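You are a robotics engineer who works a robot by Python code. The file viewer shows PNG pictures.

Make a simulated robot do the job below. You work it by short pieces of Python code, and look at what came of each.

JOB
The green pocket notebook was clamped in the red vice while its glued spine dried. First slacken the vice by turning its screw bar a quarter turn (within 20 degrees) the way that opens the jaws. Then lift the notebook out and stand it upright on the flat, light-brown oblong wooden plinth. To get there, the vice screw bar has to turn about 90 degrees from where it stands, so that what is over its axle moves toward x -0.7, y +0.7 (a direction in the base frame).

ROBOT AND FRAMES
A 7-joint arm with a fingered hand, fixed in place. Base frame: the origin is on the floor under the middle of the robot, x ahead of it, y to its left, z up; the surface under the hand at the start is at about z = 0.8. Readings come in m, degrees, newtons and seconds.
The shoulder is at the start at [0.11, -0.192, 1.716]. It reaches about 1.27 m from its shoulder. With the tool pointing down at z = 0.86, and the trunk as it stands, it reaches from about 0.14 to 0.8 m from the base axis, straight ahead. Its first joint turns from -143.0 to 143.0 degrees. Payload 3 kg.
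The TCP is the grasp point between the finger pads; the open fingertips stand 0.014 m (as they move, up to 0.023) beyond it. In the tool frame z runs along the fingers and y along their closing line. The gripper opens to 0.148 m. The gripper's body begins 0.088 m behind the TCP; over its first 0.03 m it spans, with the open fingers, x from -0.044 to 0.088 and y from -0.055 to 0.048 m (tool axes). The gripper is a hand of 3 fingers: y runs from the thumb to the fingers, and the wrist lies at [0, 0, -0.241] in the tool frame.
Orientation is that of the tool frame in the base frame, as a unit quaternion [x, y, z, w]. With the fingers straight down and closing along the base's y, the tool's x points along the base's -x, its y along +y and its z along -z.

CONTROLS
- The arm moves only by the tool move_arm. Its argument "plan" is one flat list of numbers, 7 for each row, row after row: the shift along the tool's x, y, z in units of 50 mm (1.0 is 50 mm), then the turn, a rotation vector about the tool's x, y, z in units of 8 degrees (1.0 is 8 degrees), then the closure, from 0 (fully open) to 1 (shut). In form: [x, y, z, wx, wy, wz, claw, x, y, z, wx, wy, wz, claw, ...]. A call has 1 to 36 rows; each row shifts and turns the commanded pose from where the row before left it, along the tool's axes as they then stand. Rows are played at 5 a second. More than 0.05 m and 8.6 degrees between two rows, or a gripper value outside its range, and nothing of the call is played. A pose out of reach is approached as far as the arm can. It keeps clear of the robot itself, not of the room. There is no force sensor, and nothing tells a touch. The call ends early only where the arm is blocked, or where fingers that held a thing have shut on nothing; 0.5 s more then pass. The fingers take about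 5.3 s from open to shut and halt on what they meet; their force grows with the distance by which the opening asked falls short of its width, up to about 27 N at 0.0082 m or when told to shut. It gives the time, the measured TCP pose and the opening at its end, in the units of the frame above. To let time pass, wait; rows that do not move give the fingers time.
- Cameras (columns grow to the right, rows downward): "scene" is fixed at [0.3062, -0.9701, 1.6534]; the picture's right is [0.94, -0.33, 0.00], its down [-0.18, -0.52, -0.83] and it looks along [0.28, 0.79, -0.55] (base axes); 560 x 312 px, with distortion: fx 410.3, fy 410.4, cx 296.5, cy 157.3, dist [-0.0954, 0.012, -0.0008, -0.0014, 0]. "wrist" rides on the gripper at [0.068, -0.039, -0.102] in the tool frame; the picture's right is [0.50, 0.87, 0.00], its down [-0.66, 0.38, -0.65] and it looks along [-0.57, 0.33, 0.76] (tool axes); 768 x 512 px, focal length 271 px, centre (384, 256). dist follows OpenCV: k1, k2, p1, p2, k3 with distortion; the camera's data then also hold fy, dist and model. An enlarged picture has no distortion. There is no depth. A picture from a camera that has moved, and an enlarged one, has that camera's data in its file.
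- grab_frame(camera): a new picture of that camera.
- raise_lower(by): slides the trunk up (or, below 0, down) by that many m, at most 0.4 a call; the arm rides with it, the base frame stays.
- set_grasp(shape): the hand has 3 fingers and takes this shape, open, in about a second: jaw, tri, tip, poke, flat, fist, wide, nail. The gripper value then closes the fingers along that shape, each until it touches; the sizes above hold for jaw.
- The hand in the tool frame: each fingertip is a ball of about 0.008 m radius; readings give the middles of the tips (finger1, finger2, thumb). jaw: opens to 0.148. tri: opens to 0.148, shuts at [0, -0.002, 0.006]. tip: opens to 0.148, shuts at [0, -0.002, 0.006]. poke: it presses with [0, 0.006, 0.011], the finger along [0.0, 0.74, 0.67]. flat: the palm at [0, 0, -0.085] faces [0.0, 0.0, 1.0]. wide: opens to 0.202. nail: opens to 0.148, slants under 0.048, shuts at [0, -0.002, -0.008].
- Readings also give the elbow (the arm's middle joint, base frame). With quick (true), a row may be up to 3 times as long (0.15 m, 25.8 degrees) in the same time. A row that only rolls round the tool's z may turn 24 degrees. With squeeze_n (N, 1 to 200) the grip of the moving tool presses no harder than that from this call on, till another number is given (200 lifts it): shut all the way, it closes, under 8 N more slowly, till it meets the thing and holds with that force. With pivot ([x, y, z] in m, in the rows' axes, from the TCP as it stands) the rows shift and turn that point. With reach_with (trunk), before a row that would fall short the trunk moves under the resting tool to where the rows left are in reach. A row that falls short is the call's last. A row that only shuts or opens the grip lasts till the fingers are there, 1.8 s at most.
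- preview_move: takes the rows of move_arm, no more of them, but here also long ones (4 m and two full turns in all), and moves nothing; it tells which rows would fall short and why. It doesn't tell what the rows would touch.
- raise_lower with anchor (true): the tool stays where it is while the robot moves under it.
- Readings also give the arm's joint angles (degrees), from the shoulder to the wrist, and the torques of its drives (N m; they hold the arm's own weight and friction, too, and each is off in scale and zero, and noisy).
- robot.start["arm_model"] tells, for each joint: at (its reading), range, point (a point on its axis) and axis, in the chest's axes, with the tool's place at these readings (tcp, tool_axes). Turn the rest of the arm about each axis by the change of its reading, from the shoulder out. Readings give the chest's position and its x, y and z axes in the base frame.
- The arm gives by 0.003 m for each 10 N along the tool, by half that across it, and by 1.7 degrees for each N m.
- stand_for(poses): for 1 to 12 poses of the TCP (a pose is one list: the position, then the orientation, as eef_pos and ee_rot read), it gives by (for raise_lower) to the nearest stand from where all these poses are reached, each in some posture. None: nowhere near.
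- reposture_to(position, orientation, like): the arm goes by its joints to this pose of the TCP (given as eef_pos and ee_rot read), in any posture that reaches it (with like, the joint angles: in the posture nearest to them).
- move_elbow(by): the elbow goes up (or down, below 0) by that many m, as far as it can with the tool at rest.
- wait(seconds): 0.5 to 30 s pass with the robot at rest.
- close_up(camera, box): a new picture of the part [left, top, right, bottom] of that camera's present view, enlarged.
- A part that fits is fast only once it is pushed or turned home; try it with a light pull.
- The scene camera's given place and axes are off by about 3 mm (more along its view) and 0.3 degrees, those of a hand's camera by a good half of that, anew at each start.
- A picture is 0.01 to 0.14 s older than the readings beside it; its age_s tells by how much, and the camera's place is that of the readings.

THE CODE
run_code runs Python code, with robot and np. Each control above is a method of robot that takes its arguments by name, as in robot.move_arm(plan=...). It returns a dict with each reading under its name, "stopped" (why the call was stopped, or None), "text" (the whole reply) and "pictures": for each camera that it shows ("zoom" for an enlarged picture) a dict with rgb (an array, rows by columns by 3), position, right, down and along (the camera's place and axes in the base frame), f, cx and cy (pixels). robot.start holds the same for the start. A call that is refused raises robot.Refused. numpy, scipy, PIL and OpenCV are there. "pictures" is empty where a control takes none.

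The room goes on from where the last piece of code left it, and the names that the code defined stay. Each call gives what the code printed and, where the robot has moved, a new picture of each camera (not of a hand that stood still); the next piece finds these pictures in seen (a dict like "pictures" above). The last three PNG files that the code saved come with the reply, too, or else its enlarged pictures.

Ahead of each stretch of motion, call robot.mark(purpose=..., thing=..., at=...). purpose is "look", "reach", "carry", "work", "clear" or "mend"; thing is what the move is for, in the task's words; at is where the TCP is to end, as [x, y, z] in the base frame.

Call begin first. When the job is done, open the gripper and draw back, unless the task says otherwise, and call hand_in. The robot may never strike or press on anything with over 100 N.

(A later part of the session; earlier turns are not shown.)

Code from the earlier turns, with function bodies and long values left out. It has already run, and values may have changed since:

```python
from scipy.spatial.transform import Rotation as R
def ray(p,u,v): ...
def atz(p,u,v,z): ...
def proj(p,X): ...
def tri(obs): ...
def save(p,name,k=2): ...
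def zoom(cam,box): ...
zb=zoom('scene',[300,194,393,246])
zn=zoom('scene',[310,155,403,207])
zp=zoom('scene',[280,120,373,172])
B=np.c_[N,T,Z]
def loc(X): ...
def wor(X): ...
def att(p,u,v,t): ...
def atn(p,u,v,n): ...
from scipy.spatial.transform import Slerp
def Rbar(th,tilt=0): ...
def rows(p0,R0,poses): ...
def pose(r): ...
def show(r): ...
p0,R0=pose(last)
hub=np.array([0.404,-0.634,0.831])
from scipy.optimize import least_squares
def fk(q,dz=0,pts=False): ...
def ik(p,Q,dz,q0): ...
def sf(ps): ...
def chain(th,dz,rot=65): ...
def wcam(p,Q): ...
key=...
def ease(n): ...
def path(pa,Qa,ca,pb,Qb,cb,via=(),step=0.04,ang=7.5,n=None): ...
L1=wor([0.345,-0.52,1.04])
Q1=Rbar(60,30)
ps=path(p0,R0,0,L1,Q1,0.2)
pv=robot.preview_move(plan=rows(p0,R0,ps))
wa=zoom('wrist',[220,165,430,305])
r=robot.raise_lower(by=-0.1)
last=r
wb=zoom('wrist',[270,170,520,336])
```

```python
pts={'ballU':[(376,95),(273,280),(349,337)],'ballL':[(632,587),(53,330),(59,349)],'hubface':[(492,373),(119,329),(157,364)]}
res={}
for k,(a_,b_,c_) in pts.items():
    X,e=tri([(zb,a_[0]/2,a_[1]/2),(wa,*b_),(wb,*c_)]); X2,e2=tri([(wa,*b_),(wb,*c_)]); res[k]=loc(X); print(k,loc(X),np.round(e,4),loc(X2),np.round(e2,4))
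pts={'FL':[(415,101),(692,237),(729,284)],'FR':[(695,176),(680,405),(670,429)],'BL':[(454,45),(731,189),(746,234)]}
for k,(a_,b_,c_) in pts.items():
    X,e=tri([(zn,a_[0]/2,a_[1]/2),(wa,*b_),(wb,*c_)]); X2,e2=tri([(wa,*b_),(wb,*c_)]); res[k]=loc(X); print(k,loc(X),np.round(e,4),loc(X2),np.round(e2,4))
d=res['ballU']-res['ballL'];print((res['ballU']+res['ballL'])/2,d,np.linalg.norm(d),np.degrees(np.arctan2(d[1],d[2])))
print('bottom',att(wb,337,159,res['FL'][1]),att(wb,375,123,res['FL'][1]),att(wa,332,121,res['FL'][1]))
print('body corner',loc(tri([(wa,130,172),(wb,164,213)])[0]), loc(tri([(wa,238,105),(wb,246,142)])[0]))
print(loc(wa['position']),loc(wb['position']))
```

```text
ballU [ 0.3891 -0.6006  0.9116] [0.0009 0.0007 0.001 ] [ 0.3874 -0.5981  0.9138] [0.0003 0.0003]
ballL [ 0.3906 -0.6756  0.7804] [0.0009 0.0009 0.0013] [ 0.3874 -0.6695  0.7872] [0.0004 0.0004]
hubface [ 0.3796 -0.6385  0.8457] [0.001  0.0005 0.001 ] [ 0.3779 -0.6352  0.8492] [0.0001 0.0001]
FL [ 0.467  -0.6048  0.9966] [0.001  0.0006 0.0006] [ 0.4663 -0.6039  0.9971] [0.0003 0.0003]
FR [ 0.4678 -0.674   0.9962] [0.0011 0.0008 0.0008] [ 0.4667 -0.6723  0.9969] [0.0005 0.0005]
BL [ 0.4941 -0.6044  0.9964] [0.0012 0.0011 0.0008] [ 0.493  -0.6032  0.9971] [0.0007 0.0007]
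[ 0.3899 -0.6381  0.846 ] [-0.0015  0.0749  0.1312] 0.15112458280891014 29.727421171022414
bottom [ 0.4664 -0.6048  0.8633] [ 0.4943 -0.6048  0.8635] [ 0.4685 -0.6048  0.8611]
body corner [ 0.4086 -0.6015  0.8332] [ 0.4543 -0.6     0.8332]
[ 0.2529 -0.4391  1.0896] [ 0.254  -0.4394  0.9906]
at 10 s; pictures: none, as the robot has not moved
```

```python
hub=np.array([0.389,-0.637,0.847])
p,Q=pose(last)
ps=path(p,Q,0.2,wor(hub-[0.046,0,0]),Rbar(30),0.5,via=[wor([0.325,-0.62,0.86])])
def tips(p,Q,c):
    r=0.008+0.074*(1-c); return p+Q.apply([[.866*r,.5*r,.006],[-.866*r,.5*r,.006],[0,-r,.006]])
print([round(float(loc(tips(*x))[:,0].max()),3) for x in ps])
full=ps+[(wor(hub-[0.004,0,0]),Rbar(30),.6),(wor(hub-[0.004,0,0]),Rbar(135),.6)]
pv=robot.preview_move(plan=rows(p,Q,full)); print(pv['text'])
if pv['text'].startswith('every'):
    robot.mark(purpose='reach',thing='vice screw bar',at=[float(x) for x in wor(hub-[0.005,0,0])])
    r=robot.move_arm(plan=rows(p,Q,ps)); show(r); last=r
    wc=zoom('wrist',[230,20,560,240]); save(wc,'a.png',1)
    key=[wor(x) for x in (res['hubface'],res['ballU'],res['ballL'])]
    print(proj(wc,key).round(0))
```

```text
[0.374, 0.366, 0.359, 0.353, 0.35, 0.348, 0.348, 0.349]
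every row is in reach
fingertips at the last pose, as now bent (base frame): [[0.679, -0.142, 0.829], [0.736, -0.201, 0.911], [0.756, -0.223, 0.799]]
t 12.4 stopped None pos [ 0.6891 -0.2209  0.8472] loc [ 0.3428 -0.6373  0.8472]
axes(loc) rows x,y,z [[-0.003, 0.498, 0.867], [0.002, -0.867, 0.498], [1.0, 0.003, 0.002]]
finger_gap 0.0725
fingertips [[0.0388, 0.0222, 0.0048], [-0.038, 0.0218, 0.005], [-0.0003, -0.0446, 0.0064]]
joint angles [76.6, 0.7, -15.3, 13.5, 49.7, -33.2, -58.7]
joint torques [-1.07, 3.94, -7.25, 1.6, 2.38, -0.5, -0.26]
elbow [0.3024, -0.2731, 0.9741]
chest position [0.0023, -0.0027, 1.5319]
[[353. 419.]
 [545.  95.]
 [240. 577.]]
at 12 s; pictures: scene, wrist, a.png
```

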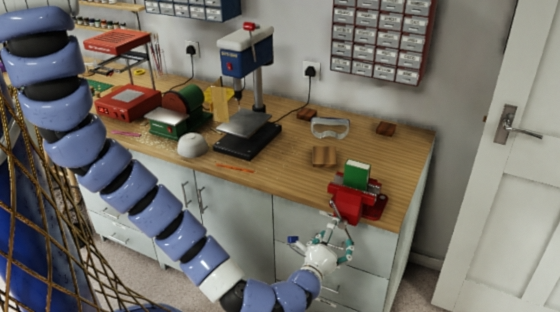

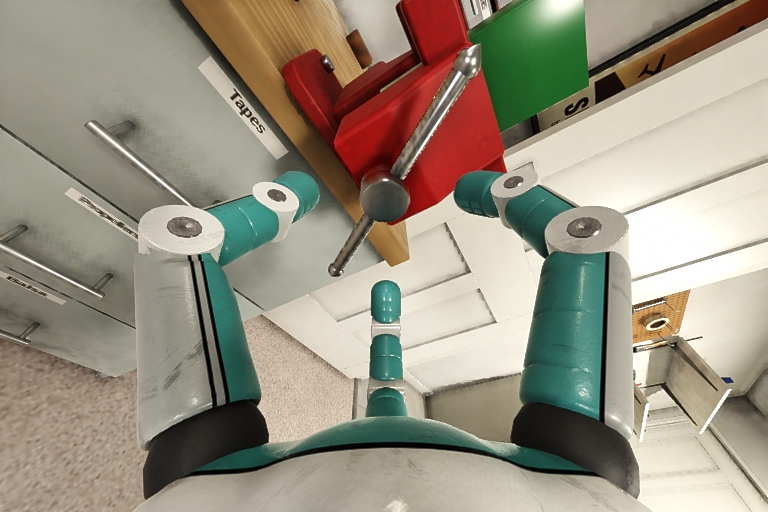

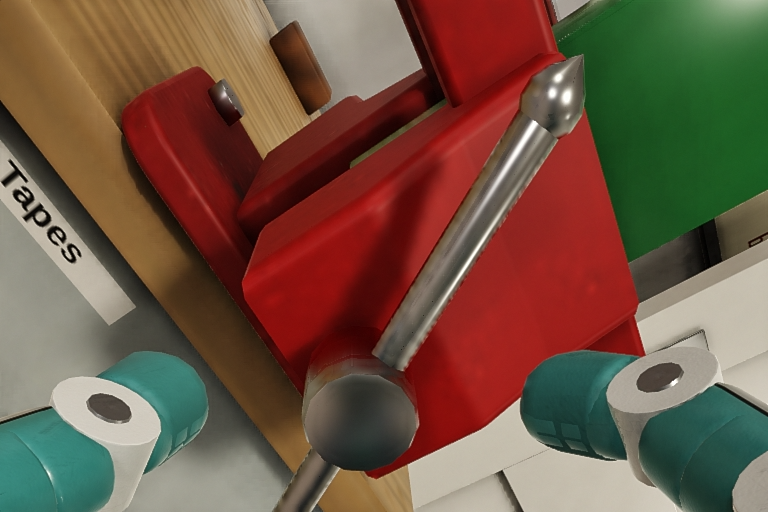

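```python
w=r['pictures']['wrist']
U=loc(tri([(zb,188,47.5),(wa,273,280),(wb,349,337),(wc,553,99)])[0]);Lw=loc(tri([(zb,316,293.5),(wa,53,330),(wb,59,349),(w,336,269)])[0]);H=loc(tri([(zb,246,186.5),(wa,119,329),(wb,157,364),(wc,361,421)])[0])
print(U,Lw,(U+Lw)/2,H, atn(wc,361,421,0.379))
hub=np.array([(U+Lw)[0]/2,H[1],H[2]]); U0,L0=U,Lw
p,Q=pose(last)
G=wor(hub-[0.004,0,0])+Rbar(30).apply([0,0.0008,0])
ps=path(p,Q,0.5,G,Rbar(30),0.56,n=4)+[(G,Rbar(30),1.0),(G,Rbar(30),1.0),(G,Rbar(30),1.0)]
robot.mark(purpose='reach',thing='vice screw bar',at=[float(x) for x in G])
r=robot.move_arm(plan=rows(p,Q,ps)); show(r); last=r
wd=zoom('wrist',[240,130,540,330]); save(wd,'a.png',1)
sd=zoom('scene',[295,190,400,250]); save(sd,'b.png',2)
```

```text
Traceback (most recent call last):
  File "code15", line 2, in <module>
    w=r['pictures']['wrist']
      ~~~~~~~~~~~~~^^^^^^^^^
KeyError: 'wrist'
at 12 s; pictures: none, as the robot has not moved
```

```python
w=robot.grab_frame(camera='wrist')['pictures']['wrist']
U=loc(tri([(zb,188,47.5),(wa,273,280),(wb,349,337),(wc,553,99)])[0]);Lw=loc(tri([(zb,316,293.5),(wa,53,330),(wb,59,349),(w,336,269)])[0]);H=loc(tri([(zb,246,186.5),(wa,119,329),(wb,157,364),(wc,361,421)])[0])
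print(U,Lw,(U+Lw)/2,H, atn(wc,361,421,0.379))
hub2=np.array([(U+Lw)[0]/2,H[1],H[2]]); U0,L0=U,Lw
assert np.linalg.norm(hub2-hub)<0.004
hub=hub2
p,Q=pose(last)
G=wor(hub-[0.004,0,0])+Rbar(30).apply([0,0.0008,0])
ps=path(p,Q,0.5,G,Rbar(30),0.56,n=4)+[(G,Rbar(30),1.0),(G,Rbar(30),1.0),(G,Rbar(30),1.0)]
robot.mark(purpose='reach',thing='vice screw bar',at=[float(x) for x in G])
r=robot.move_arm(plan=rows(p,Q,ps)); show(r); last=r
wd=zoom('wrist',[240,130,540,330]); save(wd,'a.png',1)
sd=zoom('scene',[295,190,400,250]); save(sd,'b.png',2)
```

```text
[ 0.3888 -0.6009  0.912 ] [ 0.3902 -0.6759  0.7811] [ 0.3895 -0.6384  0.8465] [ 0.3792 -0.6386  0.8465] [ 0.379  -0.6396  0.8474]
t 16.5 stopped None pos [ 0.7228 -0.1911  0.8453] loc [ 0.3877 -0.6392  0.8453]
axes(loc) rows x,y,z [[0.01, 0.502, 0.865], [-0.004, -0.865, 0.502], [1.0, -0.008, -0.007]]
finger_gap 0.0263
fingertips [[0.0161, 0.0102, 0.0043], [-0.0152, 0.0094, 0.0051], [-0.0006, -0.0198, 0.005]]
joint angles [74.3, 1.1, -16.7, 12.3, 48.6, -30.9, -60.3]
joint torques [1.15, 7.19, -7.21, 6.11, 2.83, 0.67, -0.31]
elbow [0.3224, -0.2622, 0.98]
chest position [0.0025, -0.0024, 1.5319]
at 17 s; pictures: scene, wrist, a.png, b.png
```

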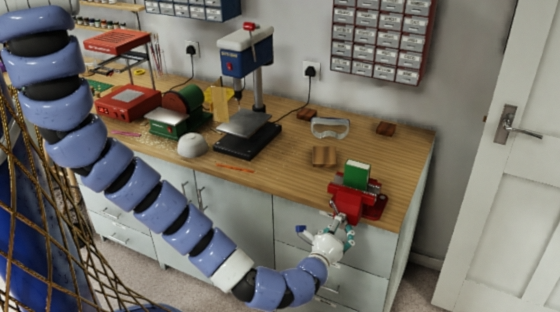

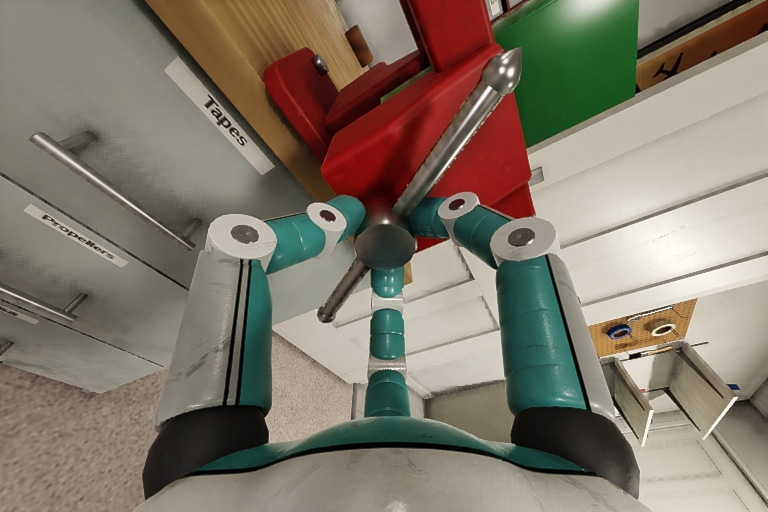

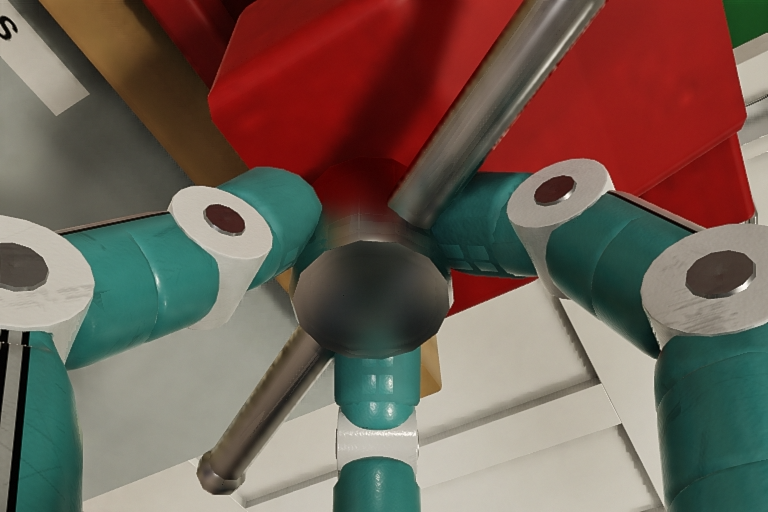

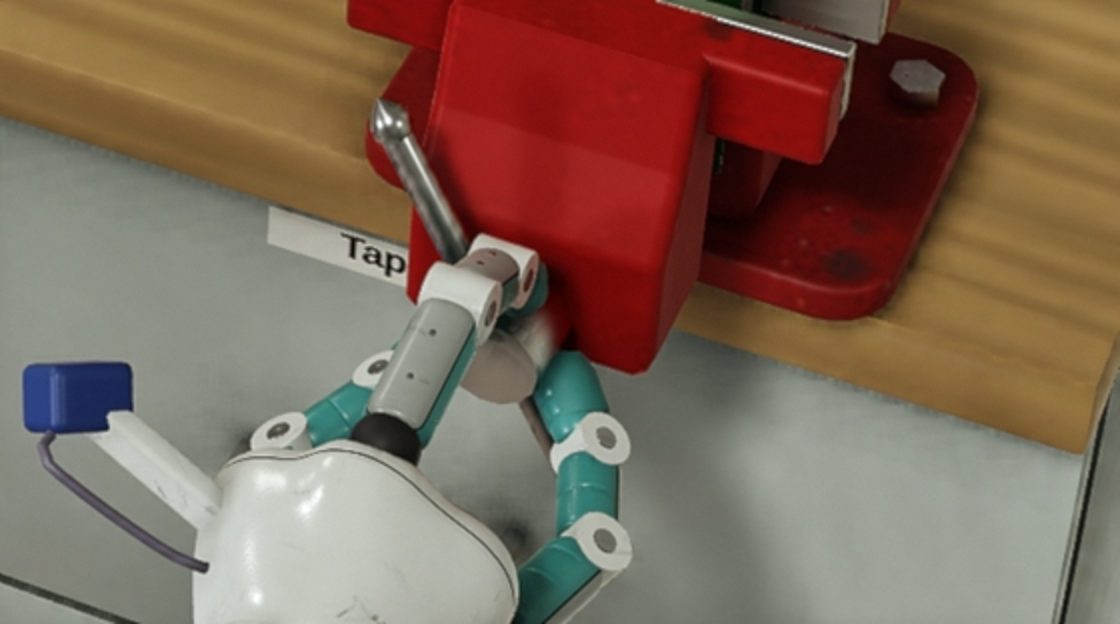

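```python
print(np.degrees((Rbar(30).inv()*Rbar(120)).as_rotvec()))
S=np.diff(np.r_[0,ease(14)])*92
plan=sum([[0,0,0,0,0,float(-s/8),1.0] for s in S],[])
robot.mark(purpose='work',thing='vice screw bar',at=[float(x) for x in G])
r=robot.move_arm(plan=plan); show(r); last=r
sd=zoom('scene',[295,190,400,250]); save(sd,'b.png',2)
se=zoom('scene',[310,155,403,207]); save(se,'c.png',2)
for th in (100,110,120,130):
    e=np.array([0,np.sin(np.radians(th)),np.cos(np.radians(th))])*0.0755
    print(th,(2*proj(sd,[wor(hub+e),wor(hub-e)])).round(0).tolist())
```

```text
[  0.   0. -90.]
t 19.7 stopped None pos [ 0.7208 -0.1932  0.8491] loc [ 0.3849 -0.6394  0.8491]
axes(loc) rows x,y,z [[0.004, 0.854, -0.521], [-0.002, 0.521, 0.854], [1.0, -0.003, 0.004]]
finger_gap 0.0264
fingertips [[0.0161, 0.0102, 0.0043], [-0.0154, 0.01, 0.005], [-0.0006, -0.0198, 0.005]]
joint angles [66.1, 2.2, -13.7, 12.5, 58.7, -30.0, -150.5]
joint torques [2.9, 14.92, -7.51, 9.02, 3.4, 5.59, -0.33]
elbow [0.3158, -0.2718, 0.9698]
chest position [0.0009, -0.0024, 1.5322]
100 [[261.0, 292.0], [764.0, 385.0]]
110 [[271.0, 328.0], [756.0, 346.0]]
120 [[287.0, 365.0], [741.0, 307.0]]
130 [[309.0, 400.0], [718.0, 268.0]]
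at 20 s; pictures: scene, wrist, b.png, c.png
```

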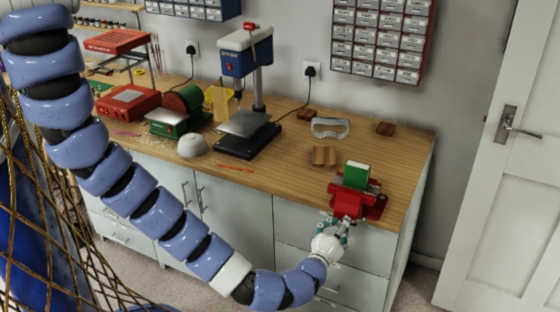

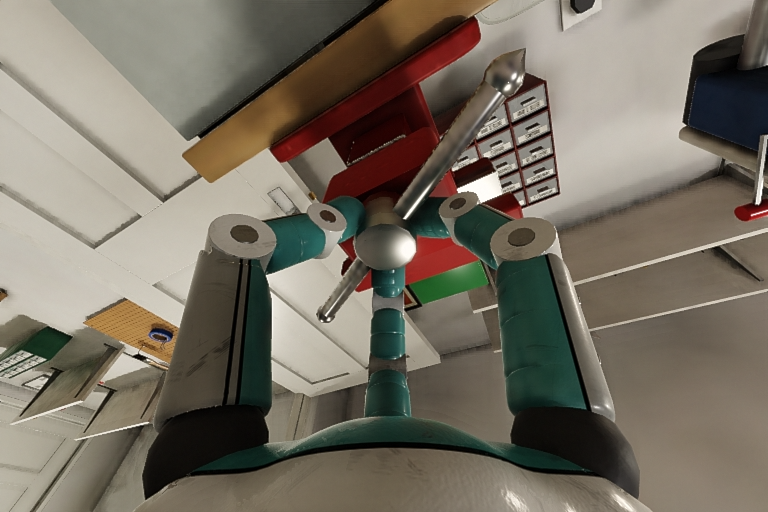

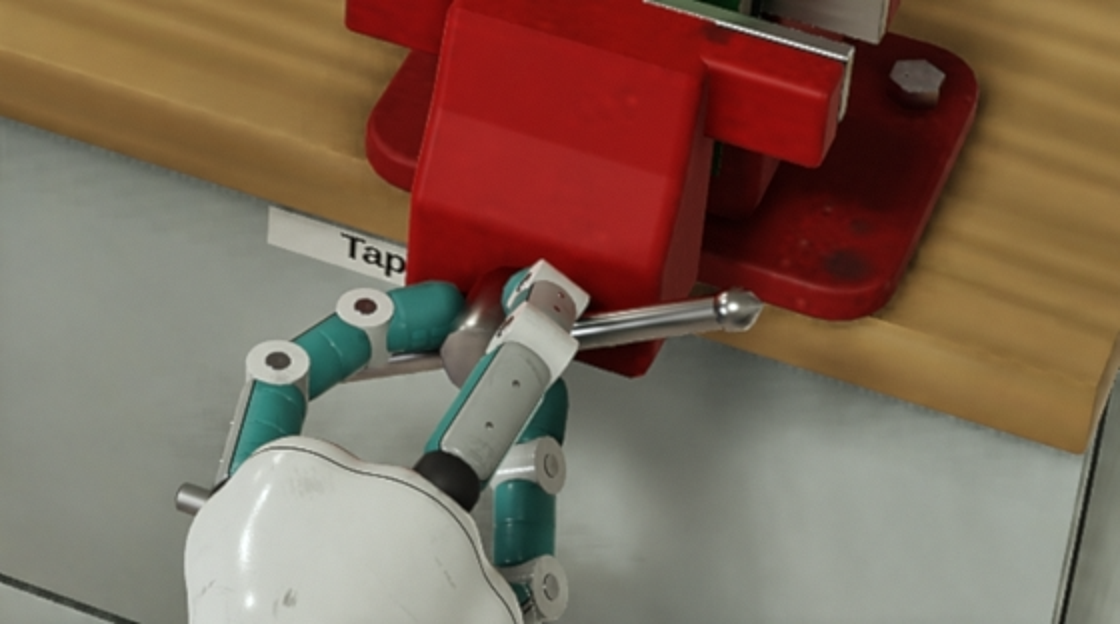

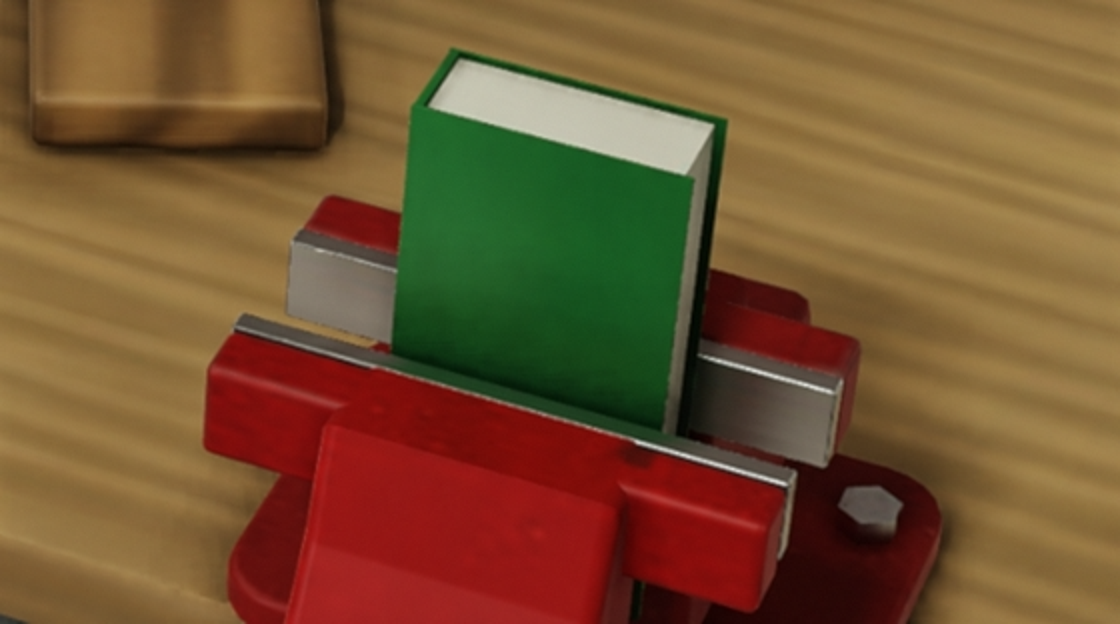

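```python
P0=np.array([loc(atz(zn,u/2,v/2,0.9965)) for u,v in[(415,101),(695,176),(729,116),(454,45)]])
P1=np.array([loc(atz(se,u/2,v/2,0.9965)) for u,v in[(413,104),(693,179),(727,119),(452,48)]])
print(P0,P1-P0)
nb=np.array([0.4795,-0.6393,0.9965])
Gn=wor([nb[0]+0.007,nb[1],0.962]); Qn=Rbar(90,90)
p,Q=pose(last)
Qh=Rbar(122)
back=wor(hub-[0.036,0,0])
seg0=[(G,Qh,0.55)]+path(G,Qh,0.55,back,Qh,0.45,n=2)
seg1=path(back,Qh,0.45,Gn+[0,0,0.062],Qn,0.42,via=[wor([0.335,-0.639,0.93]),wor([0.40,-0.639,1.04]),wor([0.47,-0.639,1.045])])
seg2=path(Gn+[0,0,0.062],Qn,0.42,Gn,Qn,0.5,n=4)
def dbox(X,lo,hi): return np.linalg.norm(np.maximum(0,np.maximum(np.array(lo)-X,X-np.array(hi))),axis=-1)
for x in seg0+seg1+seg2:
    tp=loc(tips(*x)); print(loc(x[0]).round(3),'book',(dbox(tp,[.466,-.674,.86],[.493,-.6045,.9965])-.008).min().round(3),'vice',(dbox(tp,[.406,-.71,.8],[.52,-.565,.921])-.008).min().round(3),'bar',(dbox(tp,[.377,-.71,.8],[.4,-.565,.893])-.008).min().round(3))
print(len(seg0+seg1+seg2))
pl=np.array([0.8336,0.2028,0.815])
for rot in (65,45,24.6):
    rest=[(Gn+[0,0,0.08],Qn,1),(np.r_[pl[:2],1.02],Rbar(90+rot,90),1),(np.r_[pl[:2],0.99],Rbar(90+rot,90),1)]
    print(robot.preview_move(plan=rows(G,Qh,seg0+seg1+seg2+rest))['text'])
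```

```text
[[ 0.4655 -0.6056  0.9965]
 [ 0.4656 -0.6749  0.9965]
 [ 0.4928 -0.6744  0.9965]
 [ 0.4922 -0.6054  0.9965]] [[-0.0014 -0.      0.    ]
 [-0.0014  0.      0.    ]
 [-0.0014  0.      0.    ]
 [-0.0014 -0.      0.    ]]
[ 0.386 -0.639  0.847] book 0.066 vice 0.006 bar -0.008
[ 0.37  -0.639  0.847] book 0.082 vice 0.022 bar -0.007
[ 0.354 -0.639  0.846] book 0.098 vice 0.038 bar 0.009
[ 0.352 -0.639  0.857] book 0.099 vice 0.039 bar 0.011
[ 0.351 -0.639  0.877] book 0.096 vice 0.036 bar 0.011
[ 0.353 -0.639  0.903] book 0.09 vice 0.035 bar 0.01
[ 0.36  -0.639  0.929] book 0.08 vice 0.028 bar 0.021
[ 0.37  -0.639  0.953] book 0.067 vice 0.032 bar 0.022
[ 0.382 -0.639  0.974] book 0.052 vice 0.04 bar 0.036
[ 0.396 -0.639  0.993] book 0.041 vice 0.043 bar 0.054
[ 0.411 -0.639  1.008] book 0.033 vice 0.05 bar 0.071
[ 0.427 -0.639  1.019] book 0.025 vice 0.061 bar 0.087
[ 0.442 -0.639  1.027] book 0.024 vice 0.071 bar 0.099
[ 0.456 -0.639  1.032] book 0.027 vice 0.079 bar 0.108
[ 0.468 -0.639  1.032] book 0.026 vice 0.085 bar 0.115
[ 0.478 -0.639  1.03 ] book 0.024 vice 0.088 bar 0.12
[ 0.484 -0.639  1.026] book 0.023 vice 0.089 bar 0.122
[ 0.486 -0.639  1.024] book 0.022 vice 0.089 bar 0.122
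[ 0.486 -0.639  1.012] book 0.014 vice 0.077 bar 0.111
[ 0.486 -0.639  0.993] book 0.011 vice 0.058 bar 0.094
[ 0.486 -0.639  0.974] book 0.009 vice 0.039 bar 0.077
[ 0.486 -0.639  0.962] book 0.009 vice 0.027 bar 0.067
22
every row is in reach
fingertips at the last pose, as now bent (base frame): [[0.817, 0.207, 0.982], [0.846, 0.216, 0.982], [0.841, 0.183, 0.982]]
every row is in reach
fingertips at the last pose, as now bent (base frame): [[0.819, 0.213, 0.982], [0.85, 0.212, 0.982], [0.834, 0.182, 0.982]]
every row is in reach
fingertips at the last pose, as now bent (base frame): [[0.824, 0.217, 0.982], [0.852, 0.206, 0.982], [0.827, 0.184, 0.982]]
at 20 s; pictures: scene, wrist
```

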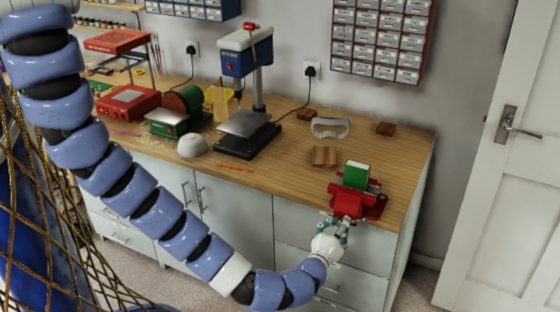

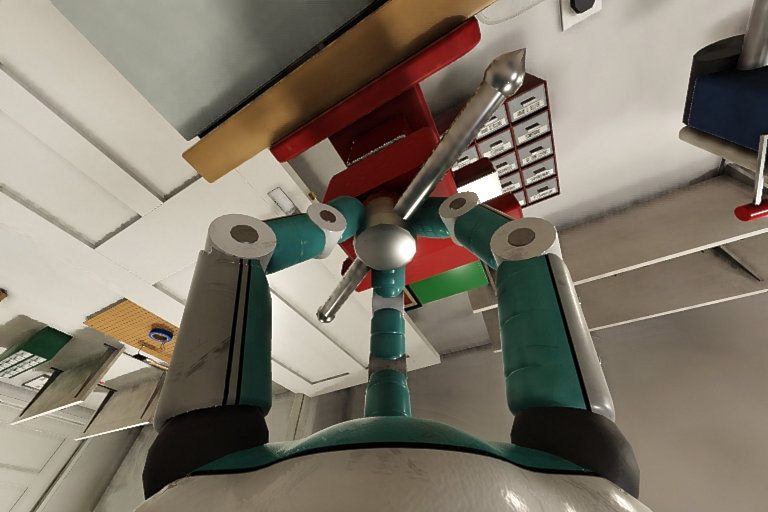

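```python
nb=np.array([0.4785,-0.6395,0.9965]); Gn=wor([nb[0]+0.007,nb[1],0.962])
back=wor(hub-[0.042,0,0])
seg0=[(G,Qh,0.58)]+path(G,Qh,0.58,back,Qh,0.5,n=2)
seg1=path(back,Qh,0.5,Gn+[0,0,0.062],Qn,0.42,via=[wor([0.33,-0.639,0.93]),wor([0.40,-0.639,1.04]),wor([0.47,-0.639,1.045])])
robot.mark(purpose='clear',thing='vice screw bar',at=[float(x) for x in back])
r=robot.move_arm(plan=rows(G,Qh,seg0)); show(r); last=r
assert r['stopped'] is None and loc(r['eef_pos'])[0]<0.353
robot.mark(purpose='reach',thing='green pocket notebook',at=[float(x) for x in Gn])
r=robot.move_arm(plan=rows(*pose(r),seg1)); show(r); last=r
sd=zoom('scene',[295,190,400,250]); save(sd,'b.png',2)
se=zoom('scene',[300,135,410,197]); save(se,'c.png',2)
we=zoom('wrist',[230,90,560,310]); save(we,'a.png',1)
cs=[wor(nb+[i*.0135,j*.0346,0]) for i,j in[(-1,1),(-1,-1),(1,-1),(1,1)]]
print(proj(we,cs).round(0))
```

```text
t 21.7 stopped None pos [ 0.6948 -0.2203  0.8454] loc [ 0.3473 -0.6408  0.8454]
axes(loc) rows x,y,z [[0.003, 0.846, -0.534], [0.006, 0.534, 0.846], [1.0, -0.005, -0.004]]
finger_gap 0.0736
fingertips [[0.0391, 0.0227, 0.0059], [-0.0388, 0.0217, 0.0063], [-0.0005, -0.0456, 0.0055]]
joint angles [67.5, 1.8, -12.3, 13.6, 59.7, -31.6, -149.4]
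joint torques [0.25, 4.53, -6.0, 3.04, 2.55, -0.47, -0.34]
elbow [0.297, -0.2801, 0.9671]
chest position [0.0007, -0.0023, 1.5335]
t 25.5 stopped None pos [ 0.791  -0.1217  1.024 ] loc [ 0.485  -0.6366  1.024 ]
axes(loc) rows x,y,z [[0.002, 1.0, -0.002], [1.0, -0.002, -0.004], [-0.004, -0.002, -1.0]]
finger_gap 0.0847
fingertips [[0.0425, 0.0249, 0.0061], [-0.0443, 0.0247, 0.0061], [0.0, -0.051, 0.0055]]
joint angles [30.7, 13.5, -33.7, 16.4, -53.2, -39.3, -49.2]
joint torques [0.28, 9.93, -6.54, 2.14, -0.1, -0.1, -0.38]
elbow [0.5329, -0.0952, 1.2746]
chest position [0.0016, -0.0011, 1.5306]
[[358. 114.]
 [224. 354.]
 [317. 394.]
 [469. 181.]]
at 25 s; pictures: scene, wrist, b.png, c.png, a.png
```

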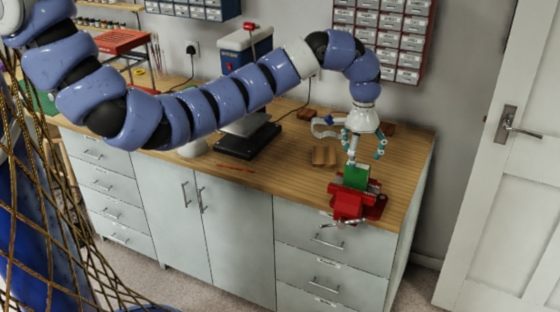

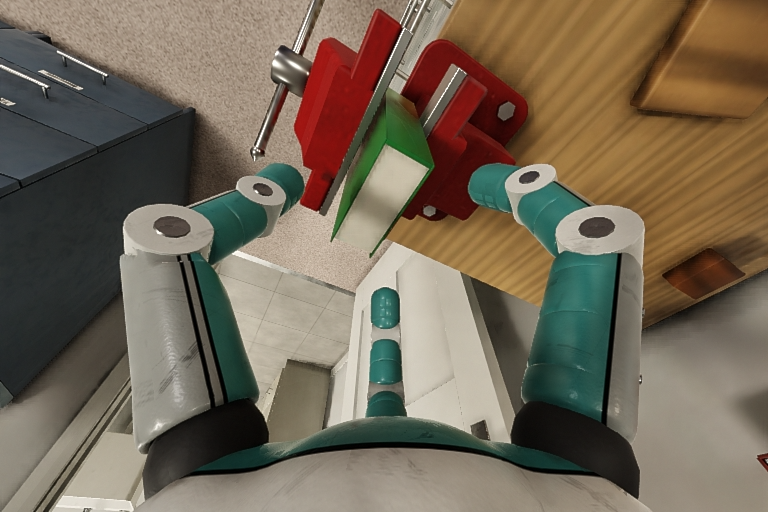

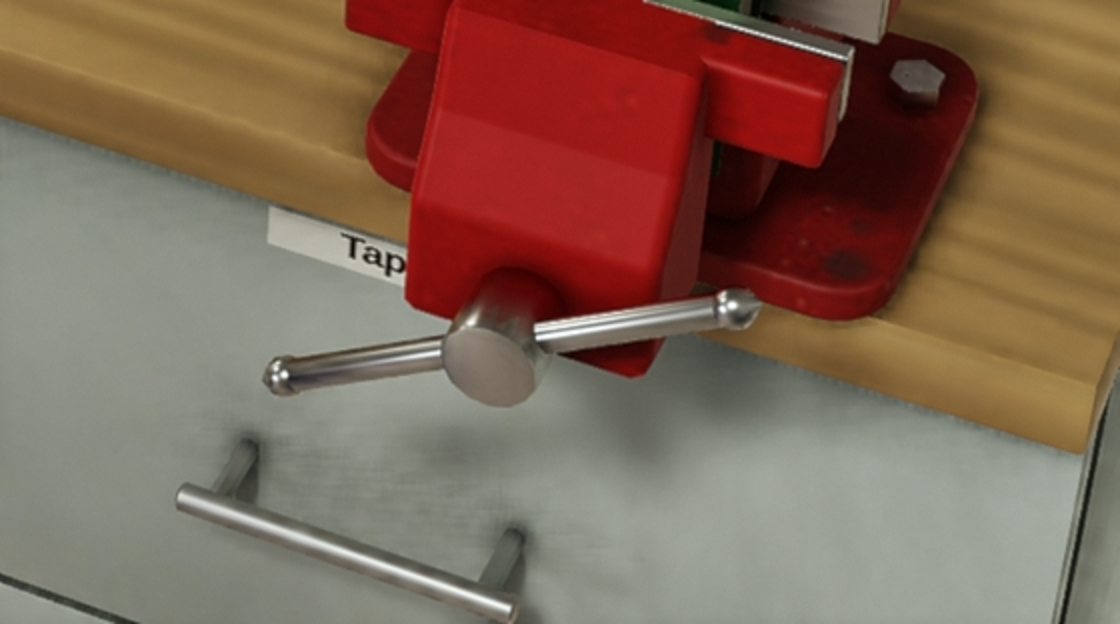

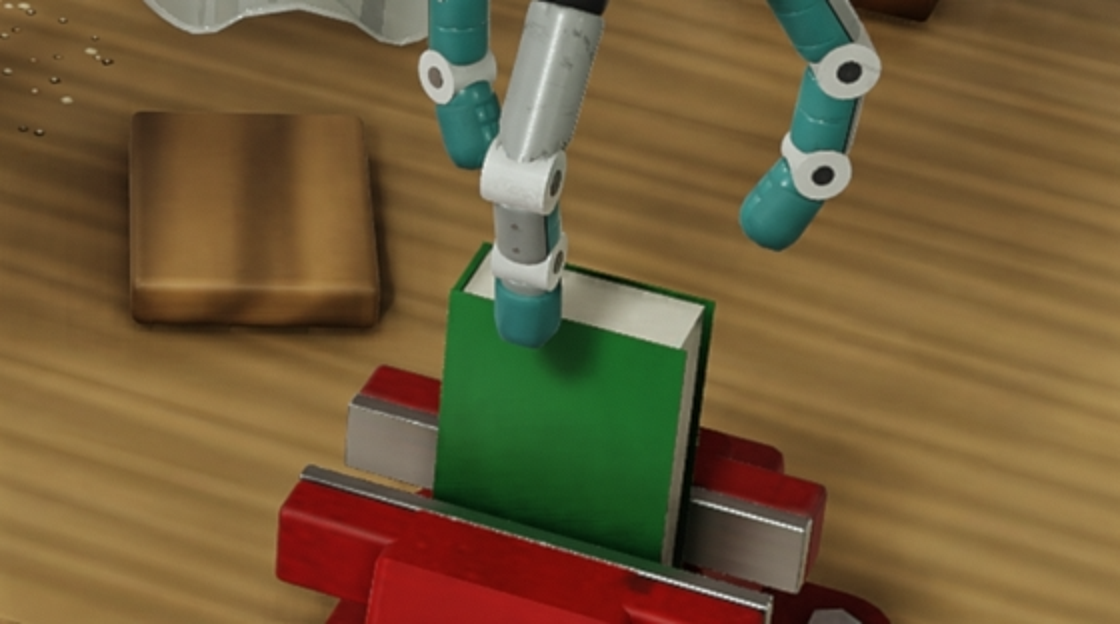

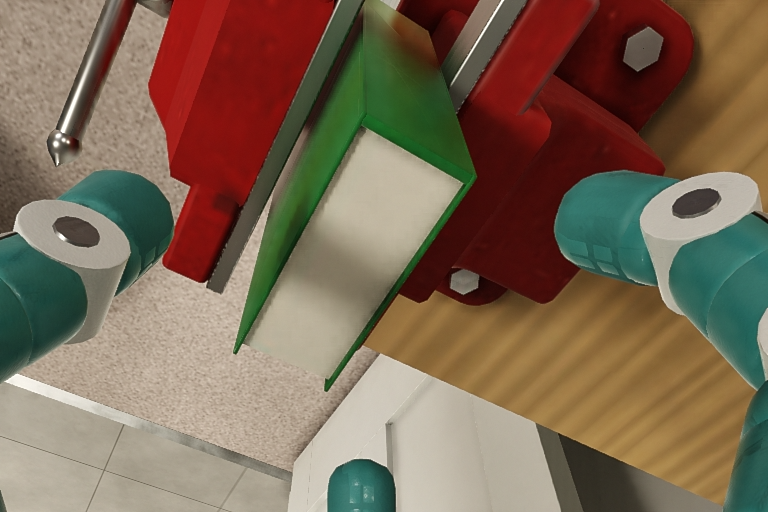

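```python
A=atn(sd,283/2,375/2,0.388);C=atn(sd,737/2,309/2,0.388);print('bar angle',np.degrees(np.arctan2((A-C)[1],(A-C)[2])))
Pw=np.array([loc(atz(we,u,v,0.9965)) for u,v in[(364,114),(234,353),(327,392),(476,176)]]);print(Pw,Pw.mean(0))
Pt=np.array([loc(tri([(we,*a_),(se,b_[0]/2,b_[1]/2)])[0]) for a_,b_ in zip([(364,114),(234,353),(327,392),(476,176)],[(451,289),(686,351),(715,302),(484,243)])]);print(Pt)
nb=Pw.mean(0); Gn=wor([nb[0]+0.007,nb[1],0.962])
p,Q=pose(last)
ps=path(p,Q,0.42,Gn,Qn,0.52,n=4)+[(Gn,Qn,1.0)]*2
robot.mark(purpose='reach',thing='green pocket notebook',at=[float(x) for x in Gn])
r=robot.move_arm(plan=rows(p,Q,ps),squeeze_n=20); show(r); last=r; print(loc(Gn))
se=zoom('scene',[300,135,410,197]); save(se,'c.png',2)
wf=zoom('wrist',[230,90,560,400]); save(wf,'a.png',1)
```

```text
bar angle 121.1005198159151
[[ 0.4661 -0.6043  0.9965]
 [ 0.467  -0.6724  0.9965]
 [ 0.4941 -0.6722  0.9965]
 [ 0.4926 -0.6033  0.9965]] [ 0.4799 -0.6381  0.9965]
[[ 0.4663 -0.6048  0.9948]
 [ 0.4674 -0.6741  0.9944]
 [ 0.4948 -0.6738  0.9942]
 [ 0.4938 -0.6043  0.9938]]
t 30.3 stopped None pos [ 0.7952 -0.1209  0.9616] loc [ 0.4886 -0.6389  0.9616]
axes(loc) rows x,y,z [[-0.003, 1.0, 0.005], [1.0, 0.003, 0.007], [0.007, 0.005, -1.0]]
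finger_gap 0.0307
fingertips [[0.0101, 0.0084, 0.0016], [-0.0037, 0.0088, 0.0022], [-0.0009, -0.0292, 0.0057]]
joint angles [31.7, 12.8, -31.3, 14.9, -47.7, -36.9, -46.9]
joint torques [-0.33, 11.77, -7.2, 2.56, -0.23, -0.47, -0.35]
elbow [0.5323, -0.107, 1.2367]
chest position [0.0018, -0.0013, 1.5306]
[ 0.4869 -0.6381  0.962 ]
at 30 s; pictures: scene, wrist, c.png, a.png
```

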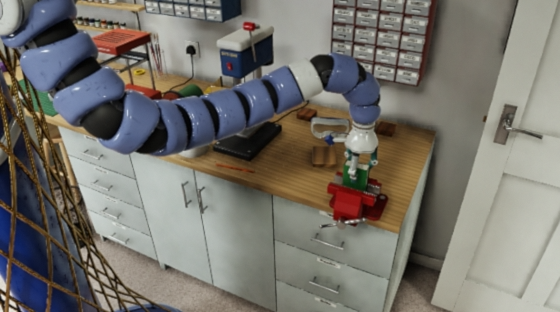

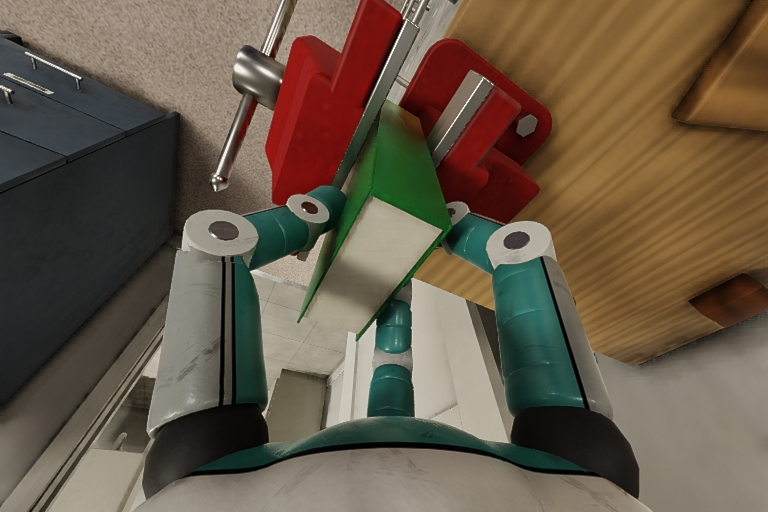

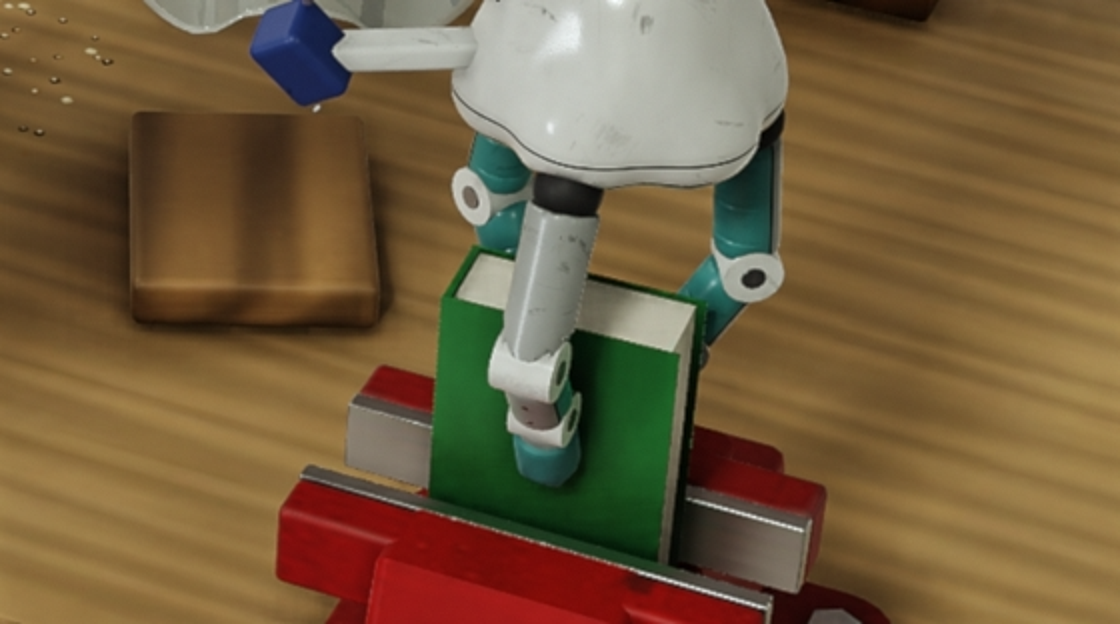

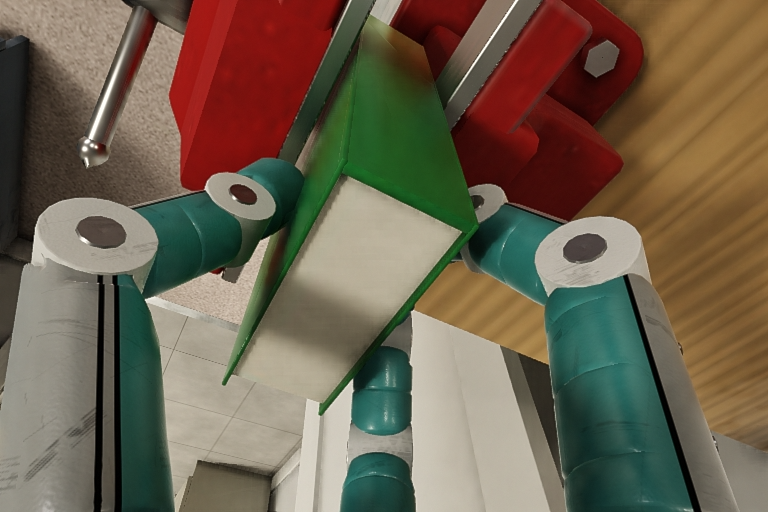

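```python
p,Q=pose(last); pg,Qg=p,Q
ps=[(p+[0,0,h],Q,1.0) for h in (0.004,0.012,0.024,0.038,0.052,0.066,0.076,0.080)]
pv=robot.preview_move(plan=rows(p,Q,ps)); print(pv['text'])
assert pv['text'].startswith('every')
robot.mark(purpose='carry',thing='green pocket notebook',at=[0.838,0.201,0.915])
r=robot.move_arm(plan=rows(p,Q,ps)); show(r); last=r
se=zoom('scene',[300,135,410,197]); save(se,'c.png',2)
wg=zoom('wrist',[230,90,560,400]); save(wg,'a.png',1)
```

```text
every row is in reach
fingertips at the last pose, as now bent (base frame): [[0.793, -0.109, 1.041], [0.803, -0.118, 1.041], [0.773, -0.142, 1.037]]
t 32.6 stopped None pos [ 0.7951 -0.1218  1.0427] loc [ 0.4879 -0.6395  1.0427]
axes(loc) rows x,y,z [[-0.003, 1.0, 0.006], [1.0, 0.003, 0.004], [0.004, 0.006, -1.0]]
finger_gap 0.0317
fingertips [[0.0117, 0.0079, 0.0022], [-0.0038, 0.0083, 0.0021], [0.0002, -0.0303, 0.0058]]
joint angles [35.3, 14.0, -36.2, 15.2, -53.1, -39.4, -47.2]
joint torques [-0.81, 10.1, -8.53, 5.22, -0.3, 0.12, -0.25]
elbow [0.5363, -0.1058, 1.2903]
chest position [0.0019, -0.0013, 1.5304]
at 33 s; pictures: scene, wrist, c.png, a.png
```

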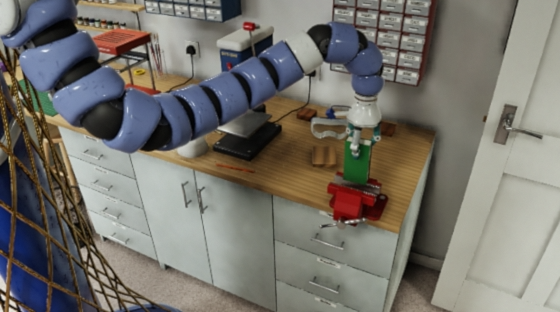

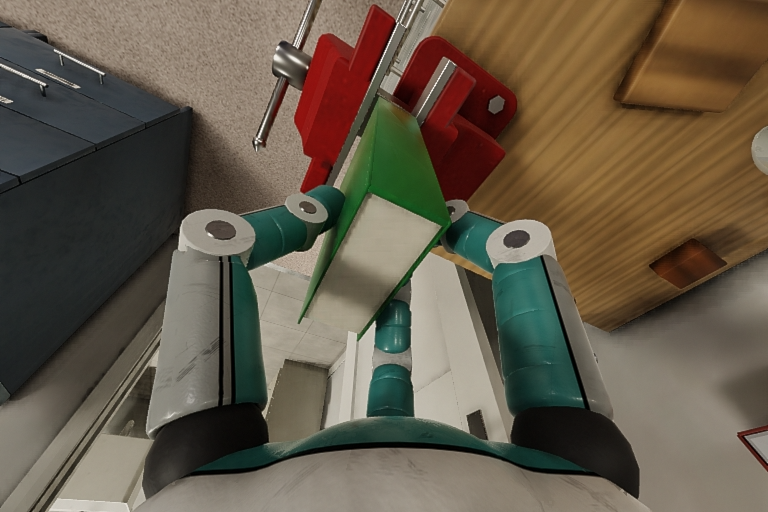

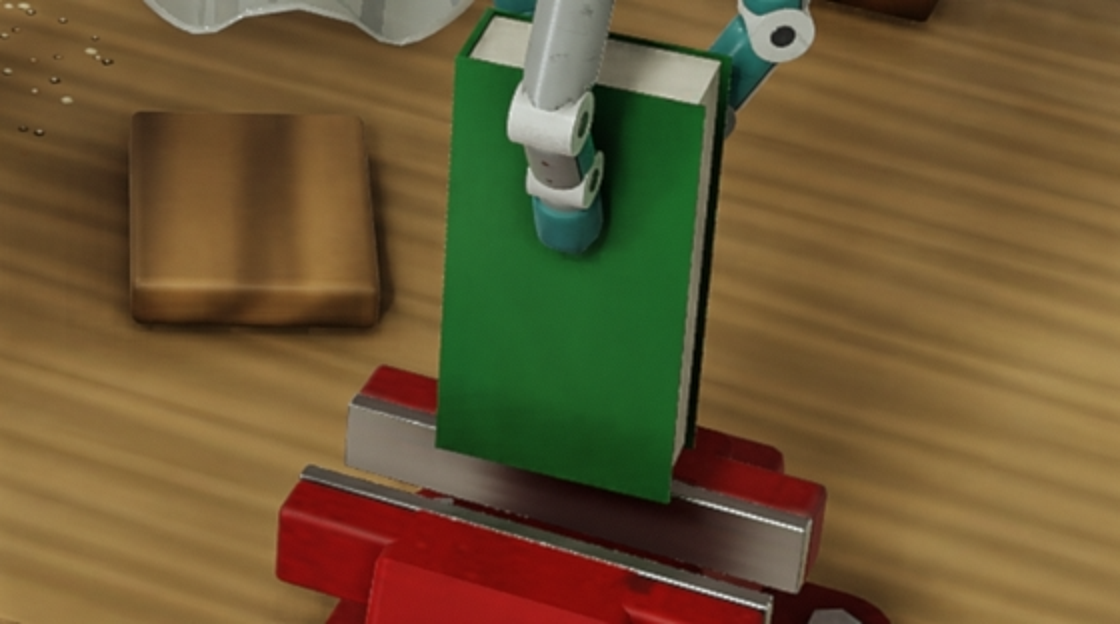

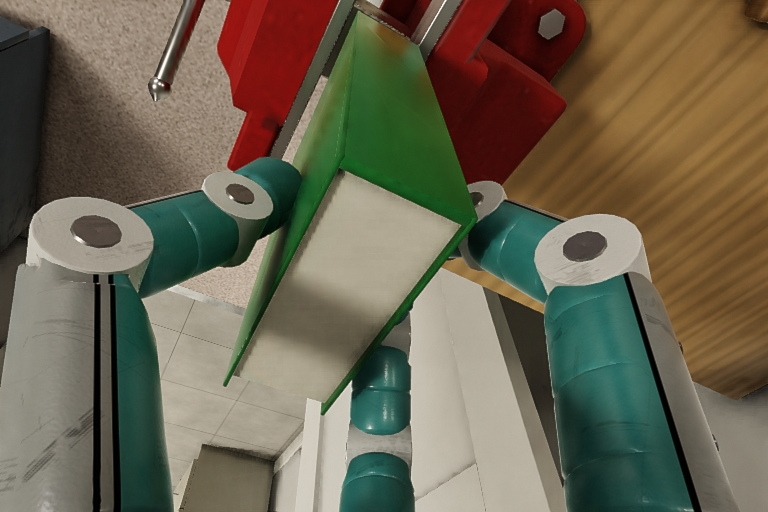

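```python
def fitbook(obs,c0,Rb0,dims=None):
    def corners(x,s):
        d=x[6:9] if dims is None else dims
        return x[:3]+(R.from_rotvec(x[3:6])*Rb0).apply(np.array(s)*d/2)
    def f(x):
        e=[]
        for cam,s,uv,wt in obs:
            X=corners(x,s)+(x[9:12] if cam['position'][1]<-0.9 else 0)
            e+=list((proj(cam,X)[0]-uv)*wt)
        return np.r_[e,x[9:12]/0.002,(x[6:9]-[0.027,0.069,0.133])/0.003]
    s=least_squares(f,np.r_[c0,0,0,0,0.027,0.069,0.133,0,0,0],x_scale=0.001)
    return s.x[:3],R.from_rotvec(s.x[3:6])*Rb0,s.x[6:9],s.x[9:12],s.fun
obs=[(wg,s,np.array(uv),0.7) for s,uv in [((-1,1,1),(340,164)),((-1,-1,1),(224,386)),((1,-1,1),(324,415)),((1,1,1),(477,220)),((-1,1,-1),(358,11)),((1,1,-1),(419,45))]]
obs+=[(se,s,np.array(uv)/2,1.2) for s,uv in [((-1,1,1),(457,56)),((-1,-1,1),(703,106)),((1,-1,1),(733,58)),((1,1,1),(489,9)),((-1,1,-1),(436,447)),((-1,-1,-1),(669,502)),((1,-1,-1),(694,447))]]
cb,Rb,dims,off,e=fitbook(obs,wor([0.478,-0.638,1.01]),R.from_matrix(B))
print(loc(cb),np.degrees((R.from_matrix(B).inv()*Rb).as_rotvec()),dims,off,e.round(1))
p,Q=pose(last)
c_t=Q.inv().apply(cb-p); R_t=Q.inv()*Rb; print('centre in tool',c_t,'bottom',c_t+R_t.apply([0,0,-dims[2]/2]))
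wgf=robot.grab_frame(camera='wrist')['pictures']['wrist']
wpl=zoom('wrist',[588,0,768,120]); save(wpl,'a.png',1)
PL=[atz(zp,u/2,v/2,0.8147) for u,v in[(392,520),(688,523),(669,317),(393,312)]]; print(PL,proj(wpl,PL).round(0))
def place(rot,h):
    Rw=R.from_euler('z',43.95-rot,degrees=True); Qp=Rw*R_t.inv(); return pl+[0,0,dims[2]/2+h]-Qp.apply(c_t),Qp
for rot in (65,):
    for h in (0.10,0.08,0.06,0.05,0.04,0.0):
        a_,b_=place(rot,0.125); pp,Qp=place(rot,h)
        print(h,pp,robot.preview_move(plan=rows(p,Q,[(a_,b_,1),(pp,Qp,1)]))['text'].split('\n')[0])
```

```text
[ 0.4778 -0.6384  1.0097] [-0.6945 -1.2873  3.1565] [0.0272 0.0691 0.1339] [-0.0007 -0.0003 -0.0009] [ 0.4 -3.   0.9  0.4 -0.   0.1 -0.7  2.5  0.2  0.2 -1.2  0.5  0.5  0.5
  1.7  0.7 -0.6 -0.8 -0.6 -0.5  0.2 -0.2 -0.7 -0.2 -0.6  0.3 -0.4 -0.1
 -0.5  0.1  0.   0.3]
centre in tool [ 0.001  -0.0102  0.0329] bottom [-0.0002 -0.009   0.0999]
[array([0.7703, 0.1639, 0.8147]), array([0.8541, 0.1325, 0.8147]), array([0.8968, 0.242 , 0.8147]), array([0.814 , 0.2745, 0.8147])] [[446. -57.]
 [157. 437.]
 [579. 485.]
 [964.  22.]]
0.1 [0.8429 0.197  1.0147] every row is in reach
0.08 [0.8429 0.197  0.9947] every row is in reach
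0.06 [0.8429 0.197  0.9747] would fall short: row 2 (row 2: the arm can't take that pose from this posture; short by 0.011 m and 0.0 degrees; the last pose is in reach with the trunk moved by -0.05 m; with reach_with the robot looks for a place from which the rows are in reach)
0.05 [0.8429 0.197  0.9647] would fall short: row 2 (row 2: the arm can't take that pose from this posture; short by 0.027 m and 0.0 degrees; the last pose is in reach with the trunk moved by -0.05 m; with reach_with the robot looks for a place from which the rows are in reach)
0.04 [0.8429 0.197  0.9547] would fall short: row 2 (row 2: the arm can't take that pose from this posture; short by 0.032 m and 0.0 degrees; the last pose is in reach with the trunk moved by -0.05 m; with reach_with the robot looks for a place from which the rows are in reach)
0.0 [0.8429 0.197  0.9147] would fall short: row 2 (row 2: the arm can't take that pose from this posture; short by 0.073 m and 0.0 degrees; the last pose is in reach with the trunk moved by -0.1 m; with reach_with the robot looks for a place from which the rows are in reach)
at 33 s; pictures: scene, wrist, a.png
```

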